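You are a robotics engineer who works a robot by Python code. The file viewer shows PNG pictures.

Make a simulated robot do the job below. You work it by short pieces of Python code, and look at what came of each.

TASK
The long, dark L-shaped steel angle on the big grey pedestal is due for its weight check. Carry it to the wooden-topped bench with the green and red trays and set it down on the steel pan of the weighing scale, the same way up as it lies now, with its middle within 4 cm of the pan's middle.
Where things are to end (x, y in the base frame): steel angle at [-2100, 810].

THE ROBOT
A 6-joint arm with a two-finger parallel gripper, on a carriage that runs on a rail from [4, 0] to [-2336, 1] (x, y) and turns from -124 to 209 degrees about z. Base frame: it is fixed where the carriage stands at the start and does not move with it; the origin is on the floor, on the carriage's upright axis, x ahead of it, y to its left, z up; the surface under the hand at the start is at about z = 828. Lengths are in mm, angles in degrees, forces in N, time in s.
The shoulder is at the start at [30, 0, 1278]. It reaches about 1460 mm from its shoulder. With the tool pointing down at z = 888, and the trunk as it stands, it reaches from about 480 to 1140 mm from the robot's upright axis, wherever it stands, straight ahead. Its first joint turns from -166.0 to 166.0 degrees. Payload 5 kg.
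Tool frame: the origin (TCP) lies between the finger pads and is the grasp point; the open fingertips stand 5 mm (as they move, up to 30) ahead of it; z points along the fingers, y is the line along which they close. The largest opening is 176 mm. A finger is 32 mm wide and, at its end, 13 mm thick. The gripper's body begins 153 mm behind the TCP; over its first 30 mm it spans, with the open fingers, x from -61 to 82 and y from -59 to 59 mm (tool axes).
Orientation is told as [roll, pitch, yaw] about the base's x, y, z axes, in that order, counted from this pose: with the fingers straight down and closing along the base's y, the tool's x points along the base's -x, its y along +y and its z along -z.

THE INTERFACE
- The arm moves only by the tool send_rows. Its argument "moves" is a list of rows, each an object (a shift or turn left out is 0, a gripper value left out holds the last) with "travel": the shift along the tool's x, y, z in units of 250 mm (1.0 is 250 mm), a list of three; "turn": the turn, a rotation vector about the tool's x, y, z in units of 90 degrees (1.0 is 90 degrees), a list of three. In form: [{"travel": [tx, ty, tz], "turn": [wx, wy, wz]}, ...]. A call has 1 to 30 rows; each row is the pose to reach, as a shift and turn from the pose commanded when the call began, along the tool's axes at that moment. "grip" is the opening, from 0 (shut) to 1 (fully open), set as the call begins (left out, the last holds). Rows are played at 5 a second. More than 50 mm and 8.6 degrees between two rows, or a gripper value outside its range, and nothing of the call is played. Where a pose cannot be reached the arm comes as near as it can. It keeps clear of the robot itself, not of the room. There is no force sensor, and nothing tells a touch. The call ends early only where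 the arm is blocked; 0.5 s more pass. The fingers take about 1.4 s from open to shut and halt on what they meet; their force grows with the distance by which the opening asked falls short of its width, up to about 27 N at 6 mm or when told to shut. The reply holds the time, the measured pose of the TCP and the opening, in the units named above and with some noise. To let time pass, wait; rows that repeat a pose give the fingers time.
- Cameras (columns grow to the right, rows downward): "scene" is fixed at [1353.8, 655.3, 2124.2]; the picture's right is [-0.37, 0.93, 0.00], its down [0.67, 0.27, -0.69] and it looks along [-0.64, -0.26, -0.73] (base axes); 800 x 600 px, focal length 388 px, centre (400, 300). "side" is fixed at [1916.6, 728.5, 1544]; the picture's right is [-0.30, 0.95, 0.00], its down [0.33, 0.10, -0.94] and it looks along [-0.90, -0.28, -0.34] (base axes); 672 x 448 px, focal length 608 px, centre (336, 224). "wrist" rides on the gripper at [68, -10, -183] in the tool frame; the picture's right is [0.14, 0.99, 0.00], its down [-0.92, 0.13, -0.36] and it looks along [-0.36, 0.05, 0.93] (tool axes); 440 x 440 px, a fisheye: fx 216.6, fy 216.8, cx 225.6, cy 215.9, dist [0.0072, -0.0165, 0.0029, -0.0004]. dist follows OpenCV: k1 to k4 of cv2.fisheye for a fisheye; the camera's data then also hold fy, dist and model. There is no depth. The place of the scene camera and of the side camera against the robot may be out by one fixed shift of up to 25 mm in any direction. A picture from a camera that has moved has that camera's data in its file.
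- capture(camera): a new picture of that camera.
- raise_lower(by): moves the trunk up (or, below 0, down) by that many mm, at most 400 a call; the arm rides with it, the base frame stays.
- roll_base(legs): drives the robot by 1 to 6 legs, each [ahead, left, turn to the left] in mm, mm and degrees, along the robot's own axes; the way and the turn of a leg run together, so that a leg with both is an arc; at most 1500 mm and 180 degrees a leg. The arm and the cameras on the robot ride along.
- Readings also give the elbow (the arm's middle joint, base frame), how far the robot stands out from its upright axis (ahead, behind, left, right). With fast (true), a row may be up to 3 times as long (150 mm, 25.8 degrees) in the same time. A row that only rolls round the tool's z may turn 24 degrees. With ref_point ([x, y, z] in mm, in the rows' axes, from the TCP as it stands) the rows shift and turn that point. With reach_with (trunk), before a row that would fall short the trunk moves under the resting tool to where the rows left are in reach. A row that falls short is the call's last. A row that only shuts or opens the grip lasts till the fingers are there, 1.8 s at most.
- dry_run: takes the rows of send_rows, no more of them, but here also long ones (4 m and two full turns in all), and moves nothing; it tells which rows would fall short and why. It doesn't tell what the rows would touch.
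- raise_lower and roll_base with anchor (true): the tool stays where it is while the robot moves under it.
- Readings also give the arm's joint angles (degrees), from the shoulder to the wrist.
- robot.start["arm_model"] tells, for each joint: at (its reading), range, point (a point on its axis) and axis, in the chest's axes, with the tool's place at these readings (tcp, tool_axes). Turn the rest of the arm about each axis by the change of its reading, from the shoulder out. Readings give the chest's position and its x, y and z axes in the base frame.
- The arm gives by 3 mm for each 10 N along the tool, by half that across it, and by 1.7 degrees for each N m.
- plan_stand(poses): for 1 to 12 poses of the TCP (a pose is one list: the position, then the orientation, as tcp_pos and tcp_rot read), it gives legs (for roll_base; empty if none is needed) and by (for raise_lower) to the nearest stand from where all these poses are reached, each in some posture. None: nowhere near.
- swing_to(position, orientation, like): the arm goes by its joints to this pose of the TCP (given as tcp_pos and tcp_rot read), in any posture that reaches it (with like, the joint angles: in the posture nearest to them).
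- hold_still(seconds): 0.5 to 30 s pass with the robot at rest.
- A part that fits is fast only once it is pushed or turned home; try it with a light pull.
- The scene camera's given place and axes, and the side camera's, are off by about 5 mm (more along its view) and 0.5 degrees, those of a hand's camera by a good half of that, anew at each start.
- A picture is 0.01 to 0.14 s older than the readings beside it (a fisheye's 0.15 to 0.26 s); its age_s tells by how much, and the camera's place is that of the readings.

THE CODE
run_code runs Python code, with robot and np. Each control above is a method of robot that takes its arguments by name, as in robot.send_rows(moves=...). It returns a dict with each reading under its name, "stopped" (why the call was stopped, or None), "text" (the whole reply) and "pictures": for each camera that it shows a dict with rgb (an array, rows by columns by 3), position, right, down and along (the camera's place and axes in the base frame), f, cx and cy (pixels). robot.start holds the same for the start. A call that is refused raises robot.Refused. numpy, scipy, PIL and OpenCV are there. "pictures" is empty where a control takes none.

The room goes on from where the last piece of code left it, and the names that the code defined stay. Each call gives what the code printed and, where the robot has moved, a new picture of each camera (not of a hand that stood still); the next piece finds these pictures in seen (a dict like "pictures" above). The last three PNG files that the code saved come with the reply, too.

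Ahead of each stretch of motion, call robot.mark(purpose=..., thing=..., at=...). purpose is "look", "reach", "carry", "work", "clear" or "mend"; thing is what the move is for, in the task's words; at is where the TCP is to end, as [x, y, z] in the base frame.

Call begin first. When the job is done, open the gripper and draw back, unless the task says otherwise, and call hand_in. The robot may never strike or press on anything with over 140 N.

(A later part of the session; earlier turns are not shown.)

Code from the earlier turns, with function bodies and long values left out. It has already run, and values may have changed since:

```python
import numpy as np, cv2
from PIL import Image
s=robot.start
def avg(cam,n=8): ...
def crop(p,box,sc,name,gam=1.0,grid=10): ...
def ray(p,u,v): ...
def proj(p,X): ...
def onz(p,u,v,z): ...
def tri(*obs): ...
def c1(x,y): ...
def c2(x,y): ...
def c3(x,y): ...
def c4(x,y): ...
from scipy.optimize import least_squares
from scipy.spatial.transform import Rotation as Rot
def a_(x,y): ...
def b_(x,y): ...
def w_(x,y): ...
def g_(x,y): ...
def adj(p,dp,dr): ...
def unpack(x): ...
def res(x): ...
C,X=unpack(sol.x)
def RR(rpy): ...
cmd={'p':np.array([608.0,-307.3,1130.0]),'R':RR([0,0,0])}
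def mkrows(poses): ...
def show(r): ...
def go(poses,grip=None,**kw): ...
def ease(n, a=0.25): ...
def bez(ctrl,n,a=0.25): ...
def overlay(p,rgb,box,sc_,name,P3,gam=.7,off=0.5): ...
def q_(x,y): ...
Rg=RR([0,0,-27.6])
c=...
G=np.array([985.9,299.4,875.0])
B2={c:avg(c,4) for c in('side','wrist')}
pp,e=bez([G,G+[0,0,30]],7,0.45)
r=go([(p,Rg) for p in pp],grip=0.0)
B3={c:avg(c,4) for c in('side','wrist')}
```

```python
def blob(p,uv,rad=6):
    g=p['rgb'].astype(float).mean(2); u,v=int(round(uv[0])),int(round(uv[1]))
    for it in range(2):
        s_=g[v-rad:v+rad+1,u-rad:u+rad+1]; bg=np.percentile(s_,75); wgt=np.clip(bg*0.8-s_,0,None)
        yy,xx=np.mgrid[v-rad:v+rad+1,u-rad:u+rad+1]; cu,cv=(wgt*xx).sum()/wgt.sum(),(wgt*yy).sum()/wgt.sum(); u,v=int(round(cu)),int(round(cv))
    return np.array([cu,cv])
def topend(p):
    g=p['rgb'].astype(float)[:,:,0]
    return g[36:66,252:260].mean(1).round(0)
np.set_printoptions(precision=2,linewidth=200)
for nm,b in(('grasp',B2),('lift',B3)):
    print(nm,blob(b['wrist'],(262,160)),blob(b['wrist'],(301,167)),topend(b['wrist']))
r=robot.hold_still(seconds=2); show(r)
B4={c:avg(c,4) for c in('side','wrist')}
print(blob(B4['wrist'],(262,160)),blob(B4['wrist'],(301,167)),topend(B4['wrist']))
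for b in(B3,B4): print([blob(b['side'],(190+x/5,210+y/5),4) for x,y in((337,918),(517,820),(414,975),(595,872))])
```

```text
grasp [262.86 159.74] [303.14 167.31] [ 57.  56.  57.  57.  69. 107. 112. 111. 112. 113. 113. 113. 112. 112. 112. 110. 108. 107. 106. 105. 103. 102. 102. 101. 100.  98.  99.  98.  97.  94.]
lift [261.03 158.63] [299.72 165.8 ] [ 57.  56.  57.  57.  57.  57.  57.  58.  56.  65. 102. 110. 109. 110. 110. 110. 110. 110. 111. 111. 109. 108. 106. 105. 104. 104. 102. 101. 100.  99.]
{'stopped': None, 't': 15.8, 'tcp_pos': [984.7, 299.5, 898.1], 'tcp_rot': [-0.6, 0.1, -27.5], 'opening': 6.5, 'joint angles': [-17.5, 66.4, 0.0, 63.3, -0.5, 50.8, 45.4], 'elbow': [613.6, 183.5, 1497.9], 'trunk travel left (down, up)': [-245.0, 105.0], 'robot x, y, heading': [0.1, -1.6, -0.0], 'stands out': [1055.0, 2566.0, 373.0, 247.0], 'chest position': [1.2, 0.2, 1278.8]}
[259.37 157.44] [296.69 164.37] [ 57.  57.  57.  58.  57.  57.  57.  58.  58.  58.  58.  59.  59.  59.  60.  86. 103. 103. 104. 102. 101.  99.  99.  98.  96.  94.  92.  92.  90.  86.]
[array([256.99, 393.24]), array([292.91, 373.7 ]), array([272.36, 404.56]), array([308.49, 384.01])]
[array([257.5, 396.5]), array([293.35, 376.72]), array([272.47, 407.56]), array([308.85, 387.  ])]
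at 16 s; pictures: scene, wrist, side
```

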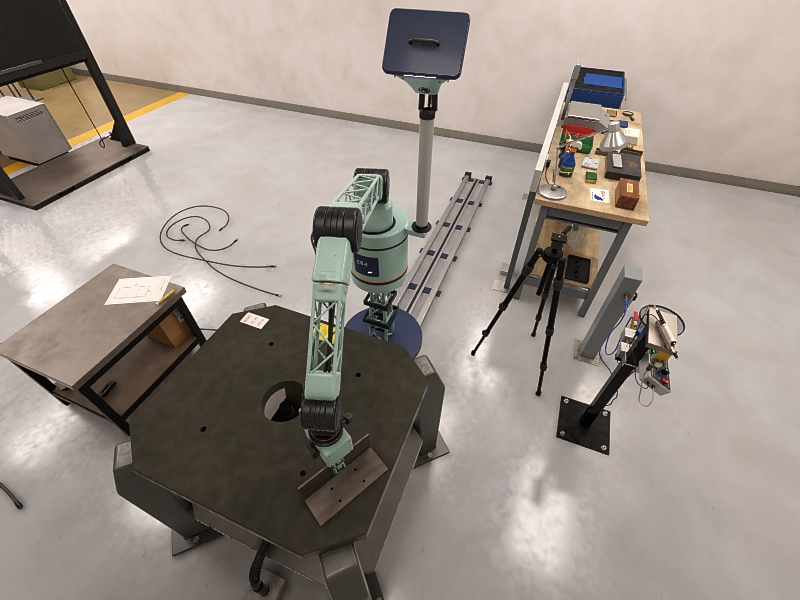

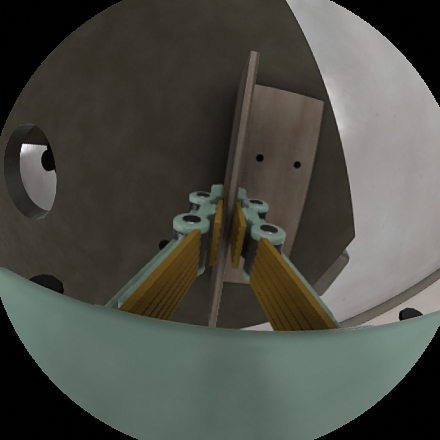

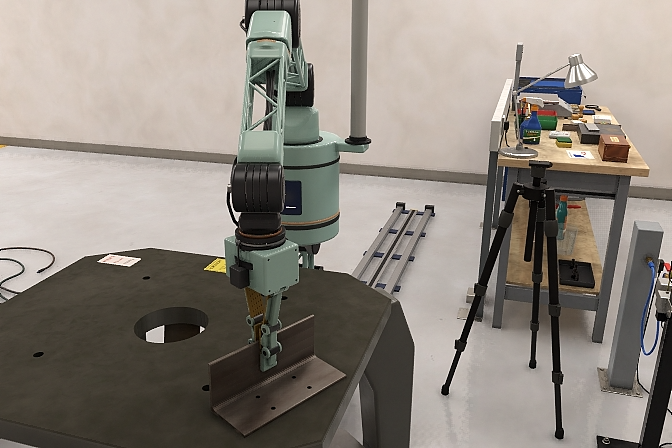

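```python
robot.mark(purpose='mend',thing='steel angle',at=[986,299,875])
r=robot.hold_still(seconds=2); show(r)
B5={c:avg(c,4) for c in('side','wrist')}
print(blob(B5['wrist'],(259,157)),blob(B5['wrist'],(296,164)),topend(B5['wrist']))
for b in(B2,B3,B4,B5):
    H=[(257.5,396.5),(293.3,376.7),(272.5,407.5),(308.8,387)]
    print([blob(b['side'],(u,v-(3 if b is B3 else 0)+(2 if b is B2 else 0)),4) for u,v in H])
overlay(C['sd'],B5['side']['rgb'],(190,210,360,448),5,'a.png',[np.array(r['tcp_pos'])])
```

```text
{'stopped': None, 't': 17.8, 'tcp_pos': [984.8, 299.6, 898.3], 'tcp_rot': [-0.5, 0.2, -27.5], 'opening': 6.5, 'joint angles': [-17.5, 66.4, 0.0, 63.3, -0.4, 50.8, 45.3], 'elbow': [617.9, 181.8, 1496.6], 'trunk travel left (down, up)': [-245.0, 105.0], 'robot x, y, heading': [0.1, -1.6, -0.0], 'stands out': [1055.0, 2566.0, 372.0, 247.0], 'chest position': [1.2, 0.2, 1278.8]}
[259.31 157.44] [296.66 164.33] [52. 52. 52. 52. 53. 52. 52. 53. 53. 52. 53. 54. 54. 54. 54. 73. 92. 94. 95. 94. 92. 92. 91. 90. 89. 85. 84. 83. 83. 80.]
[array([258.26, 398.34]), array([294.07, 378.44]), array([273.31, 408.9 ]), array([309.55, 388.15])]
[array([256.99, 393.24]), array([292.91, 373.7 ]), array([272.25, 404.51]), array([308.49, 384.01])]
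[array([257.5, 396.5]), array([293.35, 376.72]), array([272.41, 407.64]), array([308.85, 387.  ])]
[array([257.5 , 396.56]), array([293.34, 376.74]), array([272.47, 407.65]), array([308.91, 387.06])]
at 18 s; pictures: scene, wrist, side, a.png
```

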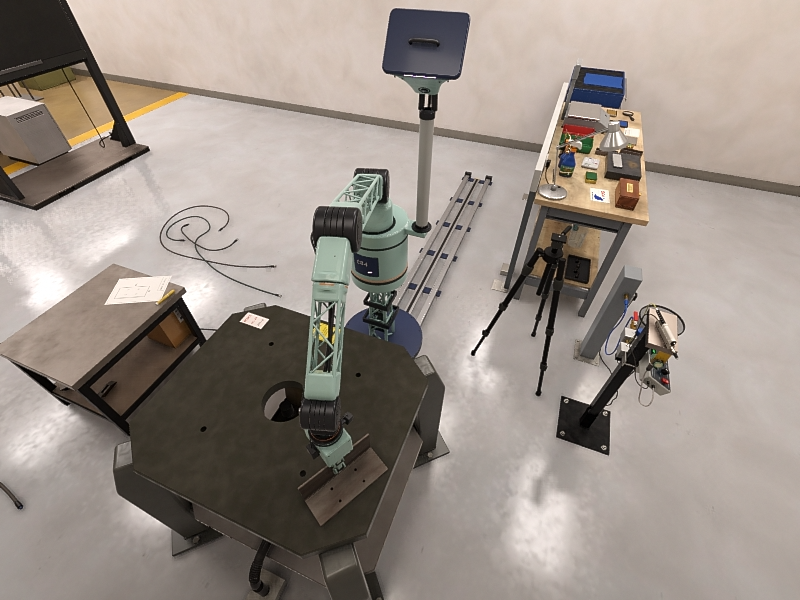

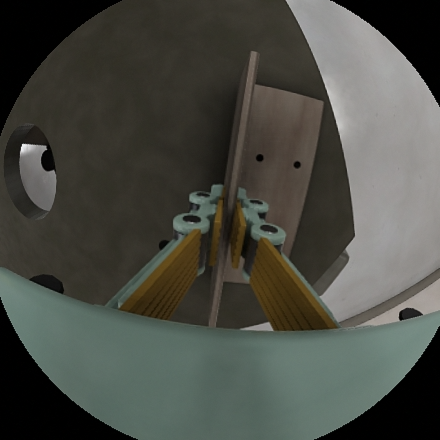

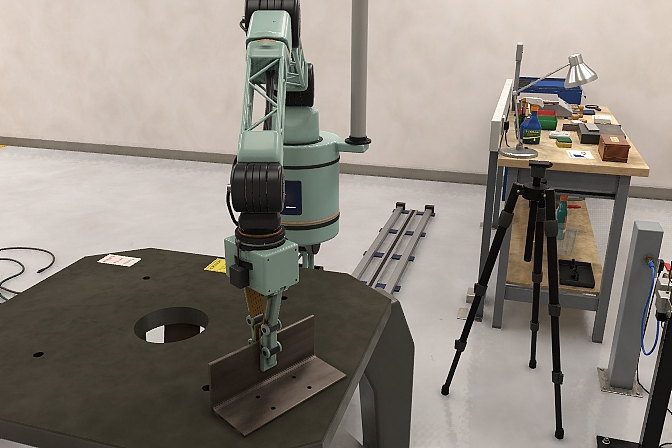

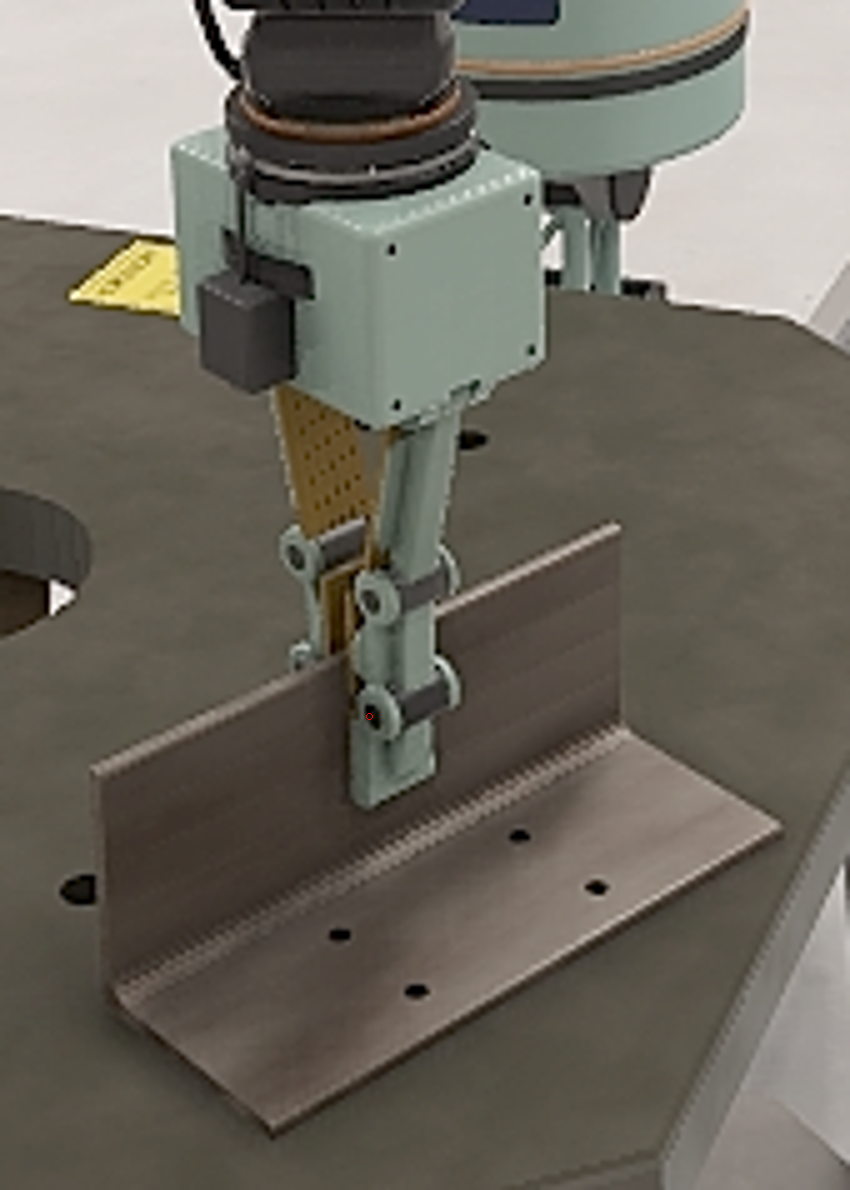

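```python
# angle model: x along length (tool +x), y toward flat edge, z up from its bottom
M={'h2':[44.7,32,6.3],'h4':[44.7,76.6,6.3],'h1':[-44.7,32,6.3],'h3':[-44.7,76.6,6.3],'flatfar':[126,97.3,6.3],'flatnear':[-126,97.3,6.3],'topfar':[126,0,101.3],'topnear':[-126,0,101.3]}
crop(B5['wrist'],(200,30,340,300),4,'a.png',0.7,10)
def s5(x,y): return (190+x/5-.5,210+y/5-.5)
Tm=np.array([984.8,299.55,898.2]);Rm=RR([-0.55,0.15,-27.5])
obs_sd={'h1':(257.5,396.5),'h2':(293.35,376.73),'h3':(272.45,407.65),'h4':(308.9,387.05),'topnear':s5(96,769),'topfar':s5(615,524),'flatfar':s5(782,825),'flatnear':s5(273,1127)}
obs_wr={'h2':(259.33,157.44),'h4':(296.67,164.35),'topfar':(254.3,50.8),'flatfar':(323.5,100.5)}
def fitpose(obs):
    def f(x):
        R=Rot.from_euler('xyz',x[3:],degrees=True).as_matrix()@np.diag([-1,1,1])
        return np.concatenate([proj(c,x[:3]+R@np.array(M[k]))-np.array(uv)-off for c,o,off in obs for k,uv in o.items()])
    so=least_squares(f,[986,300,830,0,0,-27.6]); return so.x,so.fun
x,fun=fitpose([(C['sd'],obs_sd,0.5),(B5['wrist'],obs_wr,0)])
print(x,np.abs(fun).max())
Ra=Rot.from_euler('xyz',x[3:],degrees=True).as_matrix()@np.diag([-1,1,1])
for k,q in(('edge',[0,97.3,0]),('heel',[0,-3,0]),('top',[0,0,101.3]),('com',[0,24.5,27.5])):
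    W=x[:3]+Ra@q; print(k,W,'tool',Rm.T@(W-Tm))
am=s['arm_model']
def fk(q):
    p=np.array(am['tcp'],float);R=np.array(am['tool_axes'],float).T
    pts_=[np.array(v,float) for v in am['point']]
    for i in range(6,-1,-1):
        if i==2: continue
        ax=np.array(am['axis'][i]);Q=Rot.from_rotvec(ax/np.linalg.norm(ax)*np.radians(q[i]-am['at'][i])).as_matrix();c=np.array(am['point'][i])
        p=c+Q@(p-c);R=Q@R
        for j in range(i+1,7): pts_[j]=c+Q@(pts_[j]-c)
    return p,R,pts_
def ik(p,R,q0,base=(0,0,1278),head=0):
    H=Rot.from_euler('z',head,degrees=True).as_matrix(); pl=H.T@(np.array(p)-base);Rl=H.T@R
    def f(v):
        q=np.insert(v,2,0);a,b,_=fk(q); return np.r_[a-pl,Rot.from_matrix(b@Rl.T).as_rotvec()*300]
    so=least_squares(f,np.delete(q0,2)); return np.insert(so.x,2,0),np.linalg.norm(so.fun)
print(fk(r['joint angles'])[0]+[0,0,1278])
```

```text
[980.51 299.73 830.18  -1.71   0.25 -27.7 ] 1.1039344964753468
edge [1025.71  385.85  827.28] tool [ 3.37 96.11 70.01]
heel [979.11 297.08 830.27] tool [ 3.72 -4.17 67.98]
top [982.3  302.2  931.44] tool [  3.53   0.88 -33.24]
com [992.38 322.08 856.94] tool [ 3.58 23.88 41.04]
[985.25 299.3  897.92]
at 18 s; pictures: a.png
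```

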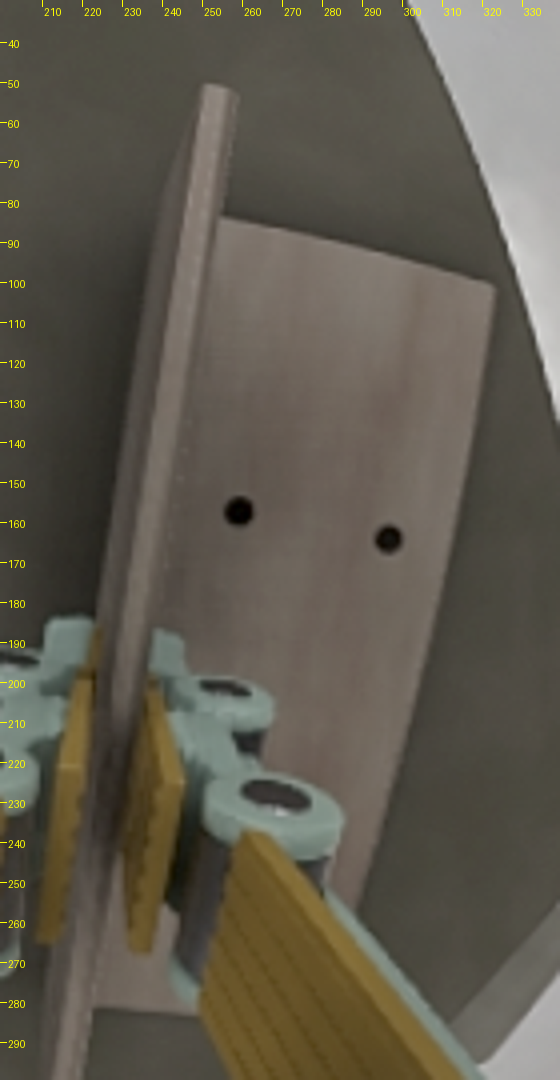

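```python
e_tool=np.array([0,96.1,70.0])
def pose_e(E,th,yaw):
    R=RR([-th,0,yaw]); return (np.array(E,float)-R@e_tool,R)
E0=cmd['p']+cmd['R']@e_tool; print(E0)
def sm(t): t=np.clip(t,0,1); return t*t*(3-2*t)
n=16; ee=ease(n,0.3); poses=[]
for s_ in ee:
    th=50*s_
    k=np.clip((s_-0.15)/0.85,0,1)**1.4
    poses.append(pose_e(E0+np.array([-150,-70,0])*k+[0,0,30*np.clip((s_-0.6)/0.4,0,1)**2],th,-27.6))
q=np.array(r['joint angles'])
for p,R in poses:
    q,err=ik(p,R,q); print(p.round(0),q.round(0),round(err,1))
print(robot.dry_run(moves=mkrows(poses))['text'])
print('placing')
for trunk in(0,105):
  for th,dz in((50,130),(45,100),(45,60),(42,60),(42,0),(20,0),(0,0)):
    p,R=pose_e([-2100,878,979+7+dz],th,0)
    q,err=ik(p,R,np.array([-30,60,0,60,0,90,30.]),base=(-2100,0,1278+trunk),head=60); print(trunk,th,dz,p.round(0),q.round(0),round(err,1))
```

```text
[1030.42  384.56  835.  ]
[986. 300. 906.] [-18.  66.   0.  63.  -0.  51.  45.] 0.0
[987. 301. 908.] [-18.  66.   0.  62.  -2.  53.  47.] 0.0
[988. 304. 912.] [-19.  67.   0.  59.  -3.  57.  48.] 0.0
[990. 308. 917.] [-19.  69.   0.  54.  -6.  62.  50.] 0.0
[988. 311. 923.] [-21.  71.   0.  50.  -8.  68.  52.] 0.0
[981. 312. 929.] [-22.  72.   0.  46. -11.  74.  53.] 0.0
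[971. 313. 934.] [-23.  74.   0.  42. -13.  80.  54.] 0.0
[960. 313. 939.] [-24.  76.   0.  39. -15.  86.  55.] 0.0
[948. 313. 943.] [-25.  77.   0.  35. -18.  91.  56.] 0.0
[934. 313. 948.] [-26.  79.   0.  33. -20.  96.  56.] 0.0
[920. 312. 955.] [-27.  80.   0.  31. -22. 101.  56.] 0.0
[905. 310. 963.] [-28.  81.   0.  30. -24. 105.  56.] 0.0
[893. 309. 972.] [-28.  81.   0.  30. -25. 108.  57.] 0.0
[884. 308. 978.] [-29.  81.   0.  30. -26. 109.  57.] 0.0
[878. 308. 982.] [-29.  81.   0.  30. -27. 110.  57.] 0.0
[877. 307. 984.] [-29.  81.   0.  30. -27. 111.  57.] 0.0
every row is in reach
placing
0 50 130 [-2100.   870.  1235.] [-31.  70.   0.  26.   1. 134.  91.] 0.0
0 45 100 [-2100.   860.  1203.] [-31.  64.   0.  41.   1. 119.  91.] 0.0
0 45 60 [-2100.   860.  1163.] [-31.  65.   0.  43.   1. 116.  91.] 0.0
0 42 60 [-2100.   853.  1162.] [-31.  62.   0.  49.   1. 111.  91.] 0.0
0 42 0 [-2100.   853.  1102.] [-31.  65.   0.  51.   1. 106.  91.] 0.0
0 20 0 [-2100.   812.  1085.] [-31.  49.   0.  83.   0.  69.  91.] 0.0
0 0 0 [-2100.   782.  1056.] [-31.  40.   0. 105.  -0.  35.  91.] 0.0
105 50 130 [-2100.   870.  1235.] [-31.  73.   0.  33.   1. 124.  91.] 0.0
105 45 100 [-2100.   860.  1203.] [-31.  68.   0.  45.   1. 112.  91.] 0.0
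105 45 60 [-2100.   860.  1163.] [-31.  70.   0.  46.   1. 109.  91.] 0.0
105 42 60 [-2100.   853.  1162.] [-31.  67.   0.  52.   1. 103.  91.] 0.0
105 42 0 [-2100.   853.  1102.] [-31.  70.   0.  51.   1. 100.  91.] 0.0
105 20 0 [-2100.   812.  1085.] [-31.  55.   0.  84.   0.  61.  91.] 0.0
105 0 0 [-2100.   782.  1056.] [-31.  47.   0. 106.  -0.  26.  91.] 0.0
at 18 s; pictures: scene, wrist, side
```

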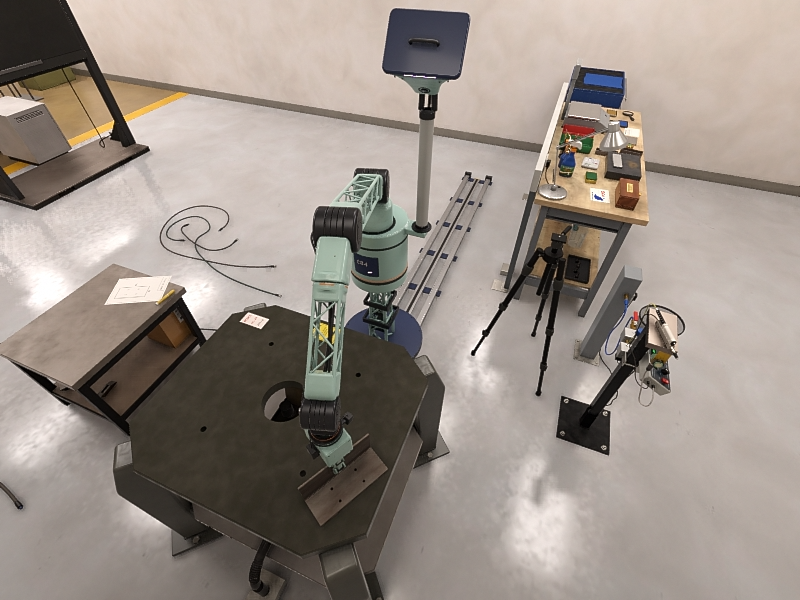

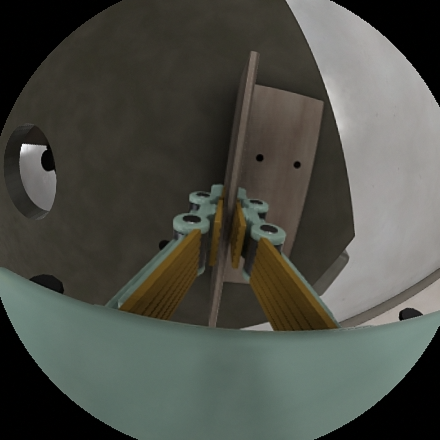

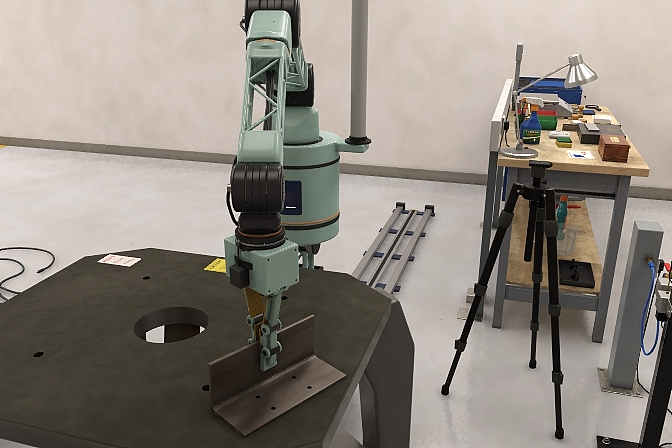

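```python
robot.mark(purpose='carry',thing='steel angle',at=[-2100,782,1050])
n=17; ee=ease(n,0.3); poses=[]
for s_ in ee:
    k=np.clip((s_-0.15)/0.85,0,1)**1.4
    poses.append(pose_e(E0+np.array([-180,-85,0])*k+[0,0,25*np.clip((s_-0.6)/0.4,0,1)**2],48*s_,-27.6))
r=go(poses,grip=0.0)
B6={c:avg(c,4) for c in('side','wrist')}
print(blob(B6['wrist'],(259,157)),blob(B6['wrist'],(296,164)),topend(B6['wrist']))
print(cmd['p'])
crop(B6['side'],(190,190,420,420),4,'a.png',0.7,20)
```

```text
{'stopped': None, 't': 21.6, 'tcp_pos': [846.0, 288.4, 977.7], 'tcp_rot': [-47.7, 0.2, -27.6], 'opening': 6.5, 'joint angles': [-28.5, 73.9, 0.0, 48.2, -24.6, 99.4, 61.2], 'elbow': [590.7, 300.8, 1415.8], "joints allow a turn about the tool's z of": [110.0, -230.0], 'trunk travel left (down, up)': [-245.0, 105.0], 'robot x, y, heading': [-0.0, -1.6, -0.0], 'stands out': [1026.0, 2566.0, 578.0, 247.0], 'chest position': [1.1, 0.3, 1278.8]}
[259.76 157.81] [296.34 163.87] [58. 58. 58. 58. 58. 58. 58. 58. 58. 58. 58. 57. 57. 56. 56. 54. 55. 69. 76. 78. 76. 76. 75. 75. 75. 73. 71. 70. 70. 70.]
[844.73 288.68 978.26]
at 22 s; pictures: scene, wrist, side, a.png
```

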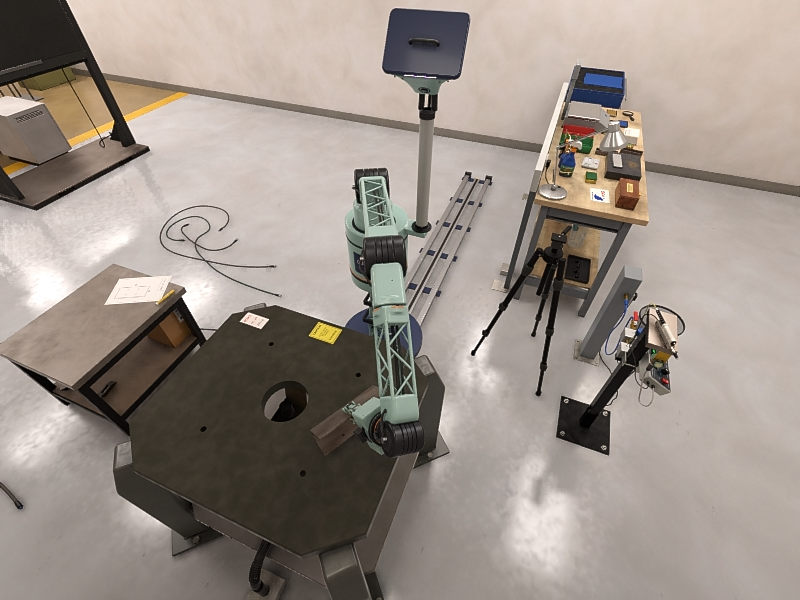

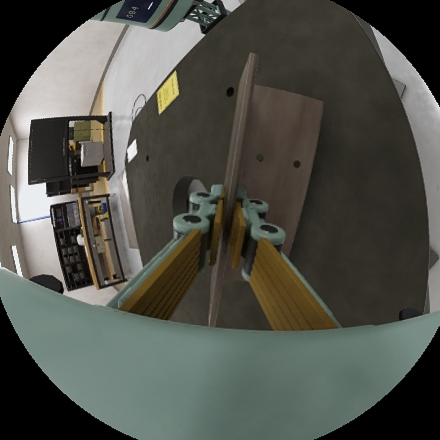

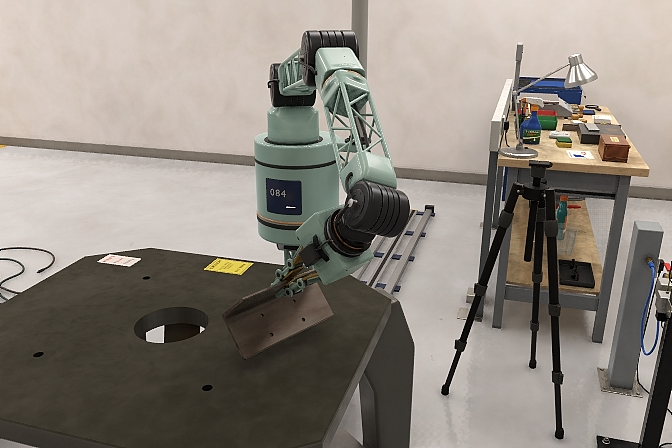

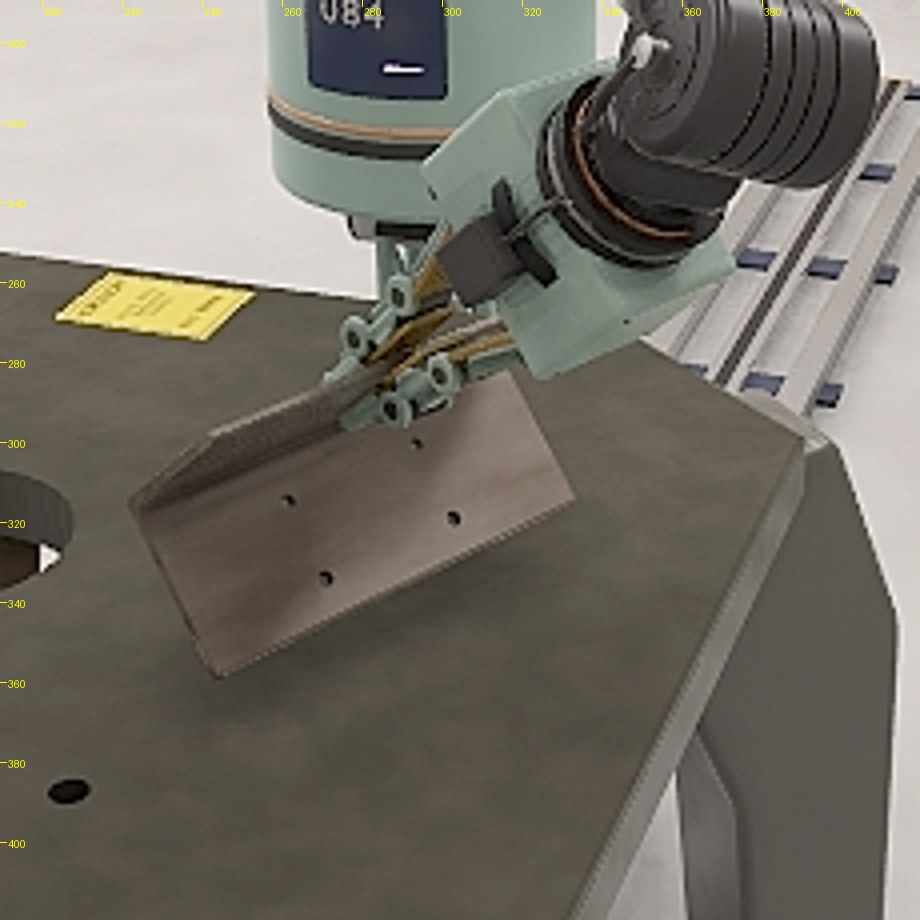

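```python
r=robot.raise_lower(by=100); show(r)
B7={c:avg(c,4) for c in('side','wrist')}
for b in(B6,B7): print(blob(b['wrist'],(259,157)),blob(b['wrist'],(296,164)),topend(b['wrist']))
```

```text
{'stopped': None, 't': 23.3, 'tcp_pos': [845.2, 290.6, 1077.8], 'tcp_rot': [-47.8, 0.2, -27.6], 'opening': 6.5, 'joint angles': [-28.6, 74.2, 0.0, 48.1, -24.7, 99.4, 61.4], 'elbow': [587.4, 305.6, 1514.7], 'trunk travel left (down, up)': [-345.0, 5.0], 'robot x, y, heading': [0.1, -1.6, -0.0], 'stands out': [1026.0, 2566.0, 579.0, 247.0], 'chest position': [1.4, 0.3, 1380.5]}
[259.76 157.81] [296.34 163.87] [58. 58. 58. 58. 58. 58. 58. 58. 58. 58. 58. 57. 57. 56. 56. 54. 55. 69. 76. 78. 76. 76. 75. 75. 75. 73. 71. 70. 70. 70.]
[260.53 157.76] [297.06 164.27] [46. 53. 52. 52. 53. 53. 53. 53. 54. 54. 55. 56. 56. 56. 55. 54. 55. 70. 77. 79. 76. 76. 74. 74. 74. 72. 70. 69. 70. 70.]
at 23 s; pictures: scene, wrist, side
```

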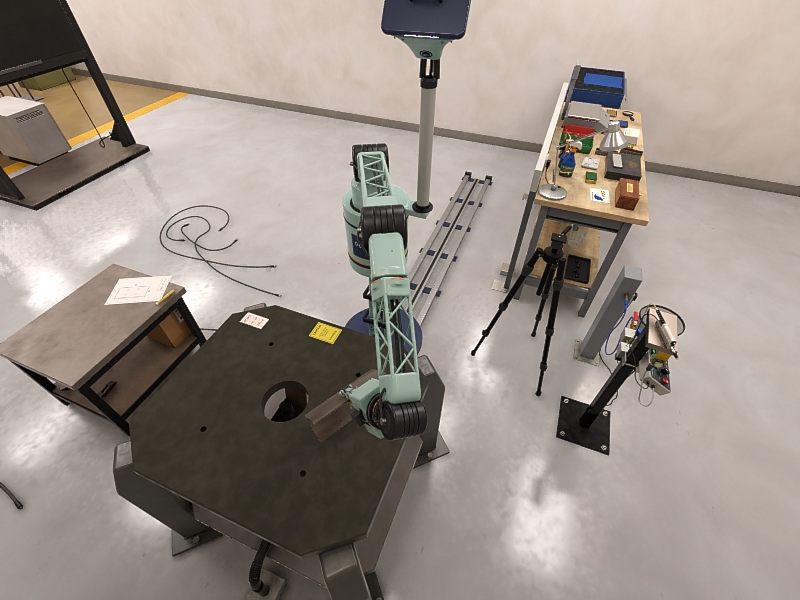

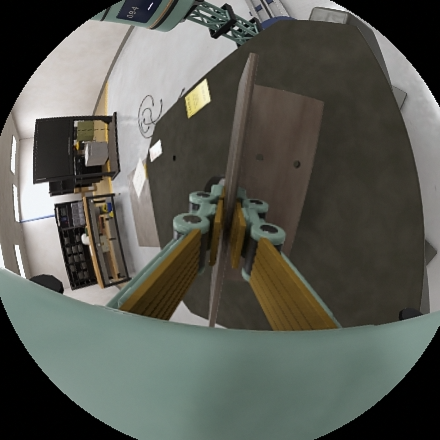

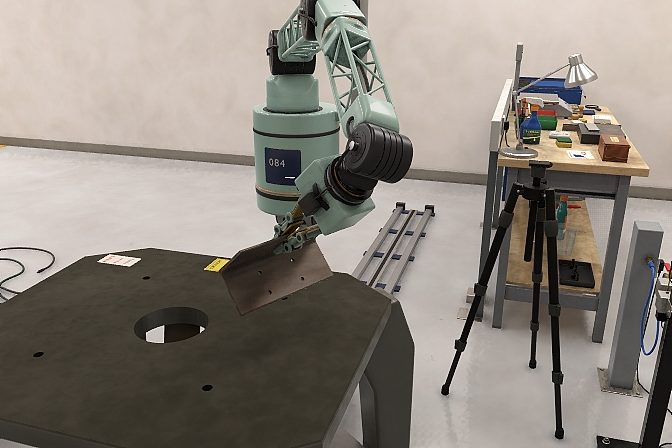

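```python
cmd['p']=cmd['p']+[0,0,100]
E1=cmd['p']+cmd['R']@e_tool; print(E1)
Ec=np.array([740,90,1115.])
pp,e=bez([E1,E1+[-20,-60,100],Ec],13,0.35)
poses=[pose_e(p,48+2*s_,-27.6-12.4*s_) for p,s_ in zip(pp,e)]
q=np.array(r['joint angles'])
for p,R in poses:
    q,err=ik(p,R,q,base=(0,0,1378)); print(p.round(0),q.round(0),round(err,1))
print(robot.dry_run(moves=mkrows(poses))['text'])
H=Rot.from_euler('z',52,degrees=True).as_matrix()
Ea=H@Ec+[-2100,0,0]; print(Ea)
pp,e=bez([Ea,[-1800,870,1115],[-2100,878,1110],[-2100,878,1040]],18,0.3)
for p,s_ in zip(pp,e):
    P_,R=pose_e(p,50-6*sm(s_*1.5),12*(1-s_))
    q,err=ik(P_,R,q,base=(-2100,0,1378),head=52); print(p.round(0),q.round(0),round(err,1))
def t2(a,b): return tri((C['sc'],a[0]+.5,a[1]+.5),(C['sd'],b[0]+.5,b[1]+.5))
print('spray',t2(c3(340,565),c4(330,365)),'red tray NR',t2(c3(447,472),c4(460,428)))
print(robot.plan_stand(poses=[[-2100,853,1102,-42,0,0],[-2100,782,1056,0,0,0]])['text'])
```

```text
[850.42 299.56 960.  ]
[ 844.  287. 1081.] [-29.  74.   0.  48. -25. 100.  62.] 0.0
[ 842.  281. 1091.] [-28.  73.   0.  50. -25. 100.  62.] 0.0
[ 838.  270. 1106.] [-28.  71.   0.  52. -24.  99.  62.] 0.0
[ 830.  254. 1125.] [-27.  69.   0.  55. -24.  99.  63.] 0.0
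[ 820.  233. 1147.] [-26.  66.   0.  59. -24.  98.  64.] 0.0
[ 807.  209. 1167.] [-25.  63.   0.  63. -24.  97.  64.] 0.0
[ 793.  183. 1185.] [-23.  61.   0.  67. -24.  96.  65.] 0.0
[ 778.  157. 1200.] [-22.  58.   0.  71. -24.  95.  66.] 0.0
[ 763.  131. 1213.] [-21.  56.   0.  75. -24.  94.  66.] 0.0
[ 751.  111. 1223.] [-19.  54.   0.  78. -24.  93.  67.] 0.0
[ 742.   96. 1229.] [-19.  53.   0.  80. -24.  92.  67.] 0.0
[ 737.   87. 1232.] [-18.  52.   0.  81. -24.  92.  67.] 0.0
[ 735.   84. 1234.] [-18.  52.   0.  81. -24.  91.  67.] 0.0
every row is in reach
[-1715.33   638.54  1115.  ]
[-1717.   642.  1115.] [-18.  52.   0.  81. -24.  92.  67.] 0.0
[-1721.   652.  1115.] [-18.  53.   0.  79. -23.  93.  67.] 0.0
[-1728.   669.  1115.] [-19.  54.   0.  77. -23.  94.  68.] 0.0
[-1741.   692.  1115.] [-20.  55.   0.  73. -22.  96.  68.] 0.0
[-1759.   719.  1115.] [-21.  57.   0.  69. -20.  99.  69.] 0.0
[-1785.   749.  1114.] [-23.  58.   0.  65. -18. 101.  70.] 0.0
[-1814.   776.  1113.] [-24.  60.   0.  62. -16. 103.  71.] 0.0
[-1846.   799.  1111.] [-26.  61.   0.  59. -14. 104.  73.] 0.0
[-1881.   819.  1109.] [-28.  61.   0.  57. -12. 105.  76.] 0.0
[-1917.   836.  1106.] [-30.  62.   0.  55. -10. 106.  78.] 0.0
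[-1954.   850.  1102.] [-32.  63.   0.  53.  -7. 107.  80.] 0.0
[-1991.   861.  1096.] [-34.  65.   0.  51.  -5. 108.  83.] 0.0
[-2029.   869.  1088.] [-36.  66.   0.  49.  -3. 109.  86.] 0.0
[-2060.   874.  1078.] [-37.  67.   0.  48.  -2. 109.  88.] 0.0
[-2083.   877.  1066.] [-38.  68.   0.  47.  -0. 109.  89.] 0.0
[-2096.   878.  1054.] [-39.  69.   0.  47.   0. 108.  90.] 0.0
[-2100.   878.  1044.] [-39.  69.   0.  47.   1. 108.  91.] 0.0
[-2100.   878.  1040.] [-39.  69.   0.  47.   1. 108.  91.] 0.0
spray (array([-1169.8,   780.8,  1090.8]), [4.6, 4.6]) red tray NR (array([-1891.2,   911. ,   930.2]), [3.8, 3.8])
legs: None
by: None
at 23 s; pictures: scene, wrist, side
```

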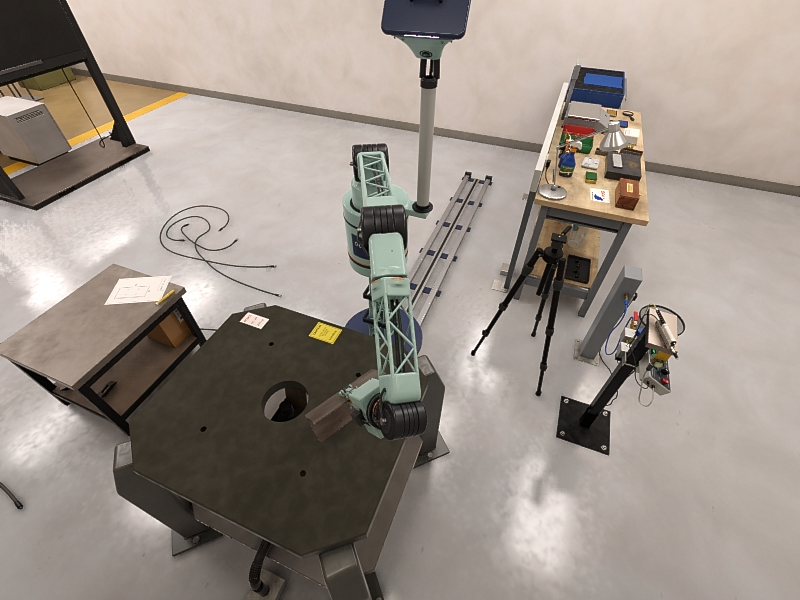

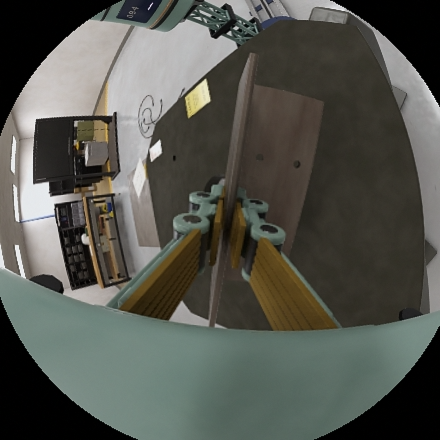

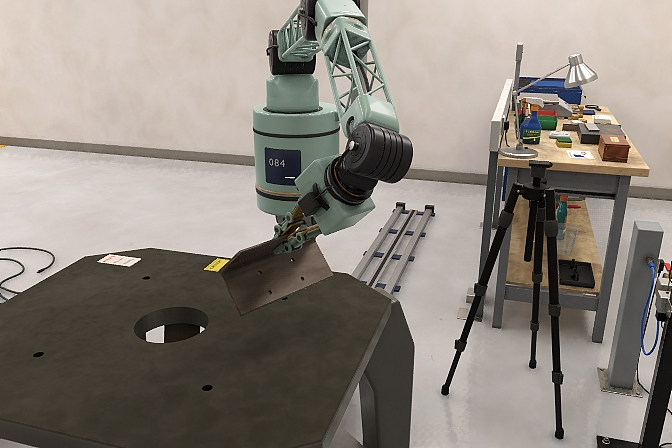

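```python
def torel(P_,R): return (H.T@(P_-[-2100,0,0]),H.T@R)
L=[poses[-1]]+[torel(*pose_e(p,50-6*sm(s_*1.5),12*(1-s_))) for p,s_ in zip(pp,e)]+[torel(*pose_e([-2100,878,982],th,0)) for th in(42,35,25,15,5,0)]
print(robot.dry_run(moves=mkrows(L))['text'])
print(robot.plan_stand(poses=[[-2100,782,1056,0,0,0]])['text'])
print(robot.plan_stand(poses=[[-900,782,1056,0,0,0]])['text'])
```

```text
every row is in reach
legs: None
by: None
legs: [[-524.7, 0.1, 0.0]]
by: 0.0
at 23 s; pictures: scene, wrist, side
```

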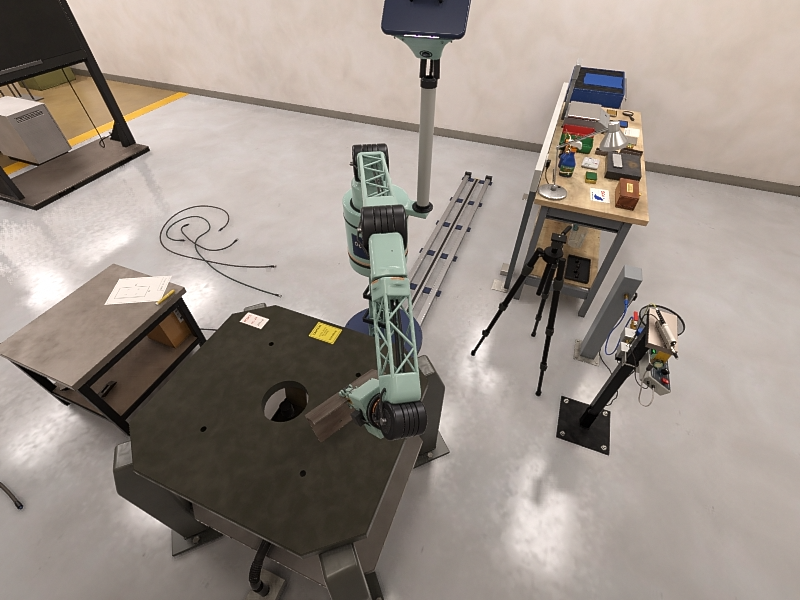

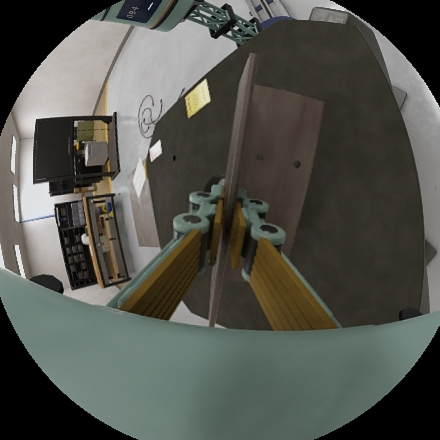

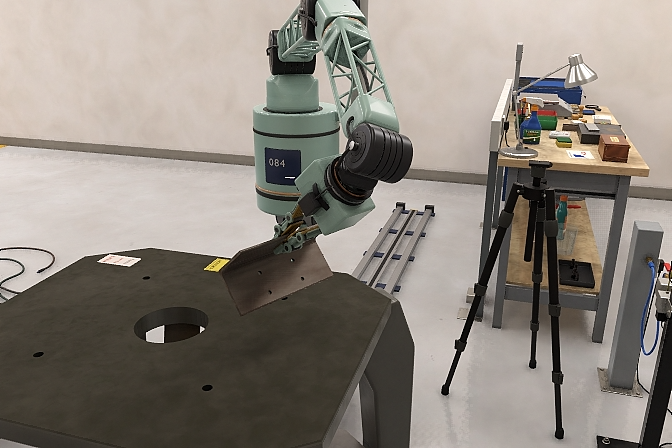

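```python
pp,e=bez([E1,E1+[-20,-60,100],Ec],13,0.35)
poses=[pose_e(p,48+7*s_,-27.6-12.4*s_) for p,s_ in zip(pp,e)]
r=go(poses,grip=0.0)
B8={c:avg(c,4) for c in('wrist',)}
for b in(B7,B8): print(blob(b['wrist'],(259,157)),blob(b['wrist'],(296,164)),topend(b['wrist']))
print(cmd['p'])
```

```text
{'stopped': None, 't': 27.1, 'tcp_pos': [741.7, 90.7, 1235.5], 'tcp_rot': [-54.7, -0.1, -40.3], 'opening': 6.5, 'joint angles': [-18.6, 55.2, 0.0, 77.6, -25.3, 96.9, 67.6], 'elbow': [557.7, 177.6, 1714.9], "joints allow a turn about the tool's z of": [100.0, -240.0], 'trunk travel left (down, up)': [-345.0, 5.0], 'robot x, y, heading': [-0.0, -1.6, -0.0], 'stands out': [987.0, 2566.0, 368.0, 247.0], 'chest position': [1.2, -0.0, 1380.7]}
[260.53 157.76] [297.06 164.27] [46. 53. 52. 52. 53. 53. 53. 53. 54. 54. 55. 56. 56. 56. 55. 54. 55. 70. 77. 79. 76. 76. 74. 74. 74. 72. 70. 69. 70. 70.]
[260.78 160.  ] [297.9  164.83] [ 80.  79.  79.  78.  76.  81.  85.  70.  64.  67.  73.  94.  70.  75. 117. 154. 180. 144. 104.  95.  97.  97. 100. 101. 103. 103. 105. 107. 108. 108.]
[ 741.43   91.7  1233.87]
at 27 s; pictures: scene, wrist, side
```

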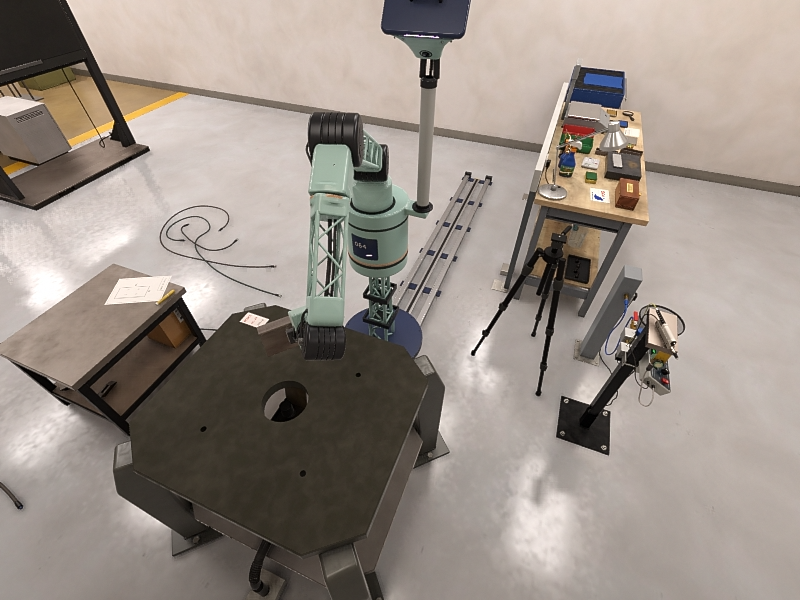

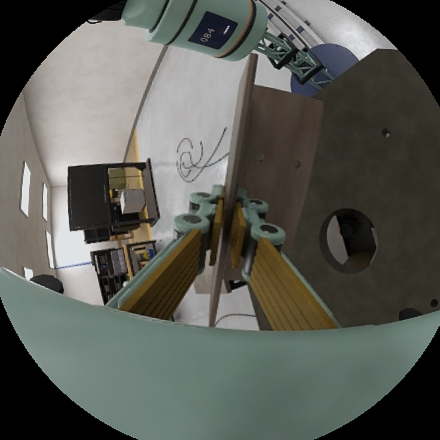

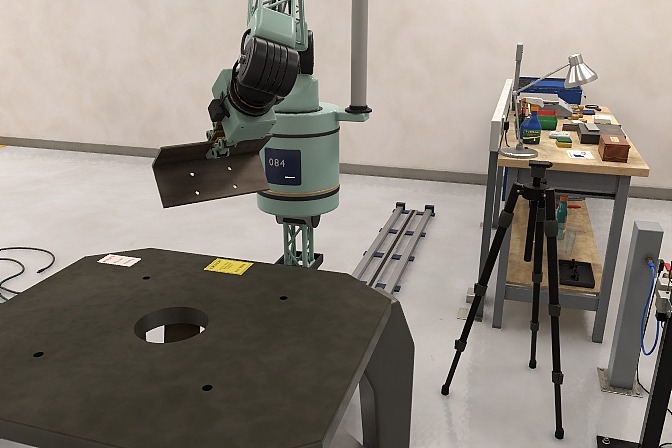

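```python
def strip(L,name,box=(225,40,335,180),k=4):
    ims=[]
    for b in L:
        crop(b['wrist'],box,k,'t.png',0.6,10); ims.append(np.array(Image.open('t.png')))
    import os; os.remove('t.png')
    Image.fromarray(np.hstack(ims)).save(name)
strip([B6,B7,B8],'a.png')
```

```text
at 27 s; pictures: a.png
```

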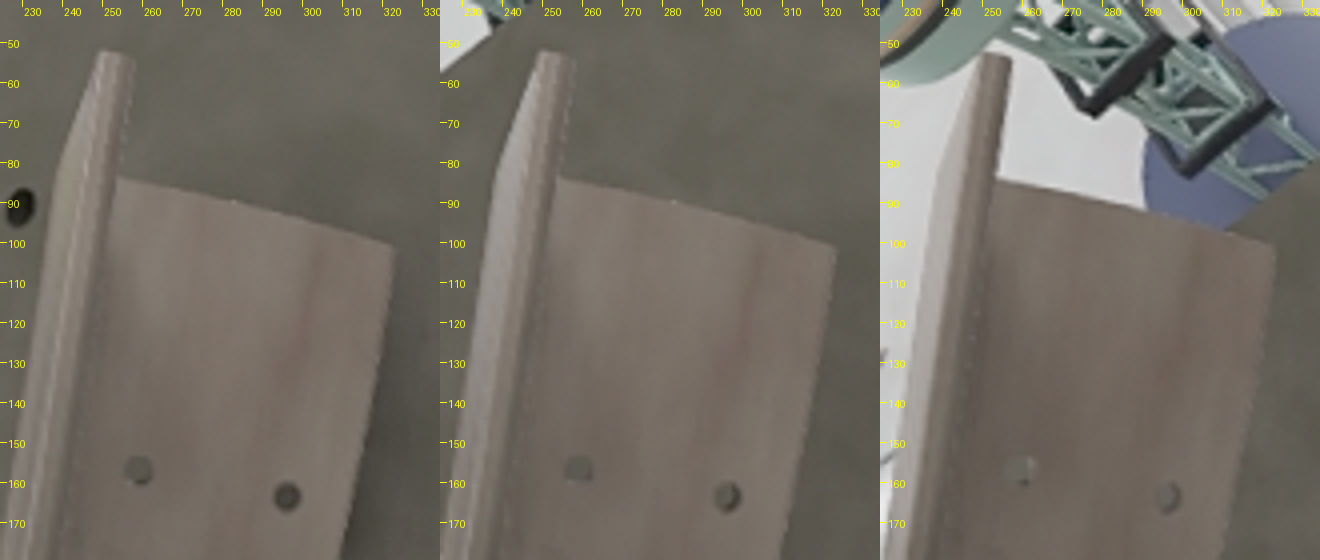

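```python
r=robot.roll_base(legs=[[-1500,0,0],[-600,0,0],[0,0,50]]); show(r)
B9={c:avg(c,4) for c in('wrist','scene','side')}
strip([B7,B8,B9],'a.png')
crop(B9['wrist'],(0,0,440,340),3,'b.png',0.8,20)
crop(B9['side'],(400,0,640,180),5,'c.png',0.9,20)
```

```text
{'stopped': None, 't': 40.7, 'tcp_pos': [-1688.9, 624.9, 1234.9], 'tcp_rot': [-55.0, 0.5, 9.6], 'opening': 6.5, 'joint angles': [-18.6, 55.4, 0.0, 77.3, -25.2, 97.3, 67.0], 'elbow': [-1872.8, 544.8, 1713.4], 'trunk travel left (down, up)': [-347.0, 3.0], 'robot x, y, heading': [-2098.1, -0.6, 49.5], 'stands out': [1614.0, 404.0, 442.0, 1866.0], 'chest position': [-2100.3, 1.9, 1380.6]}
at 41 s; pictures: scene, wrist, side, a.png, b.png, c.png
```

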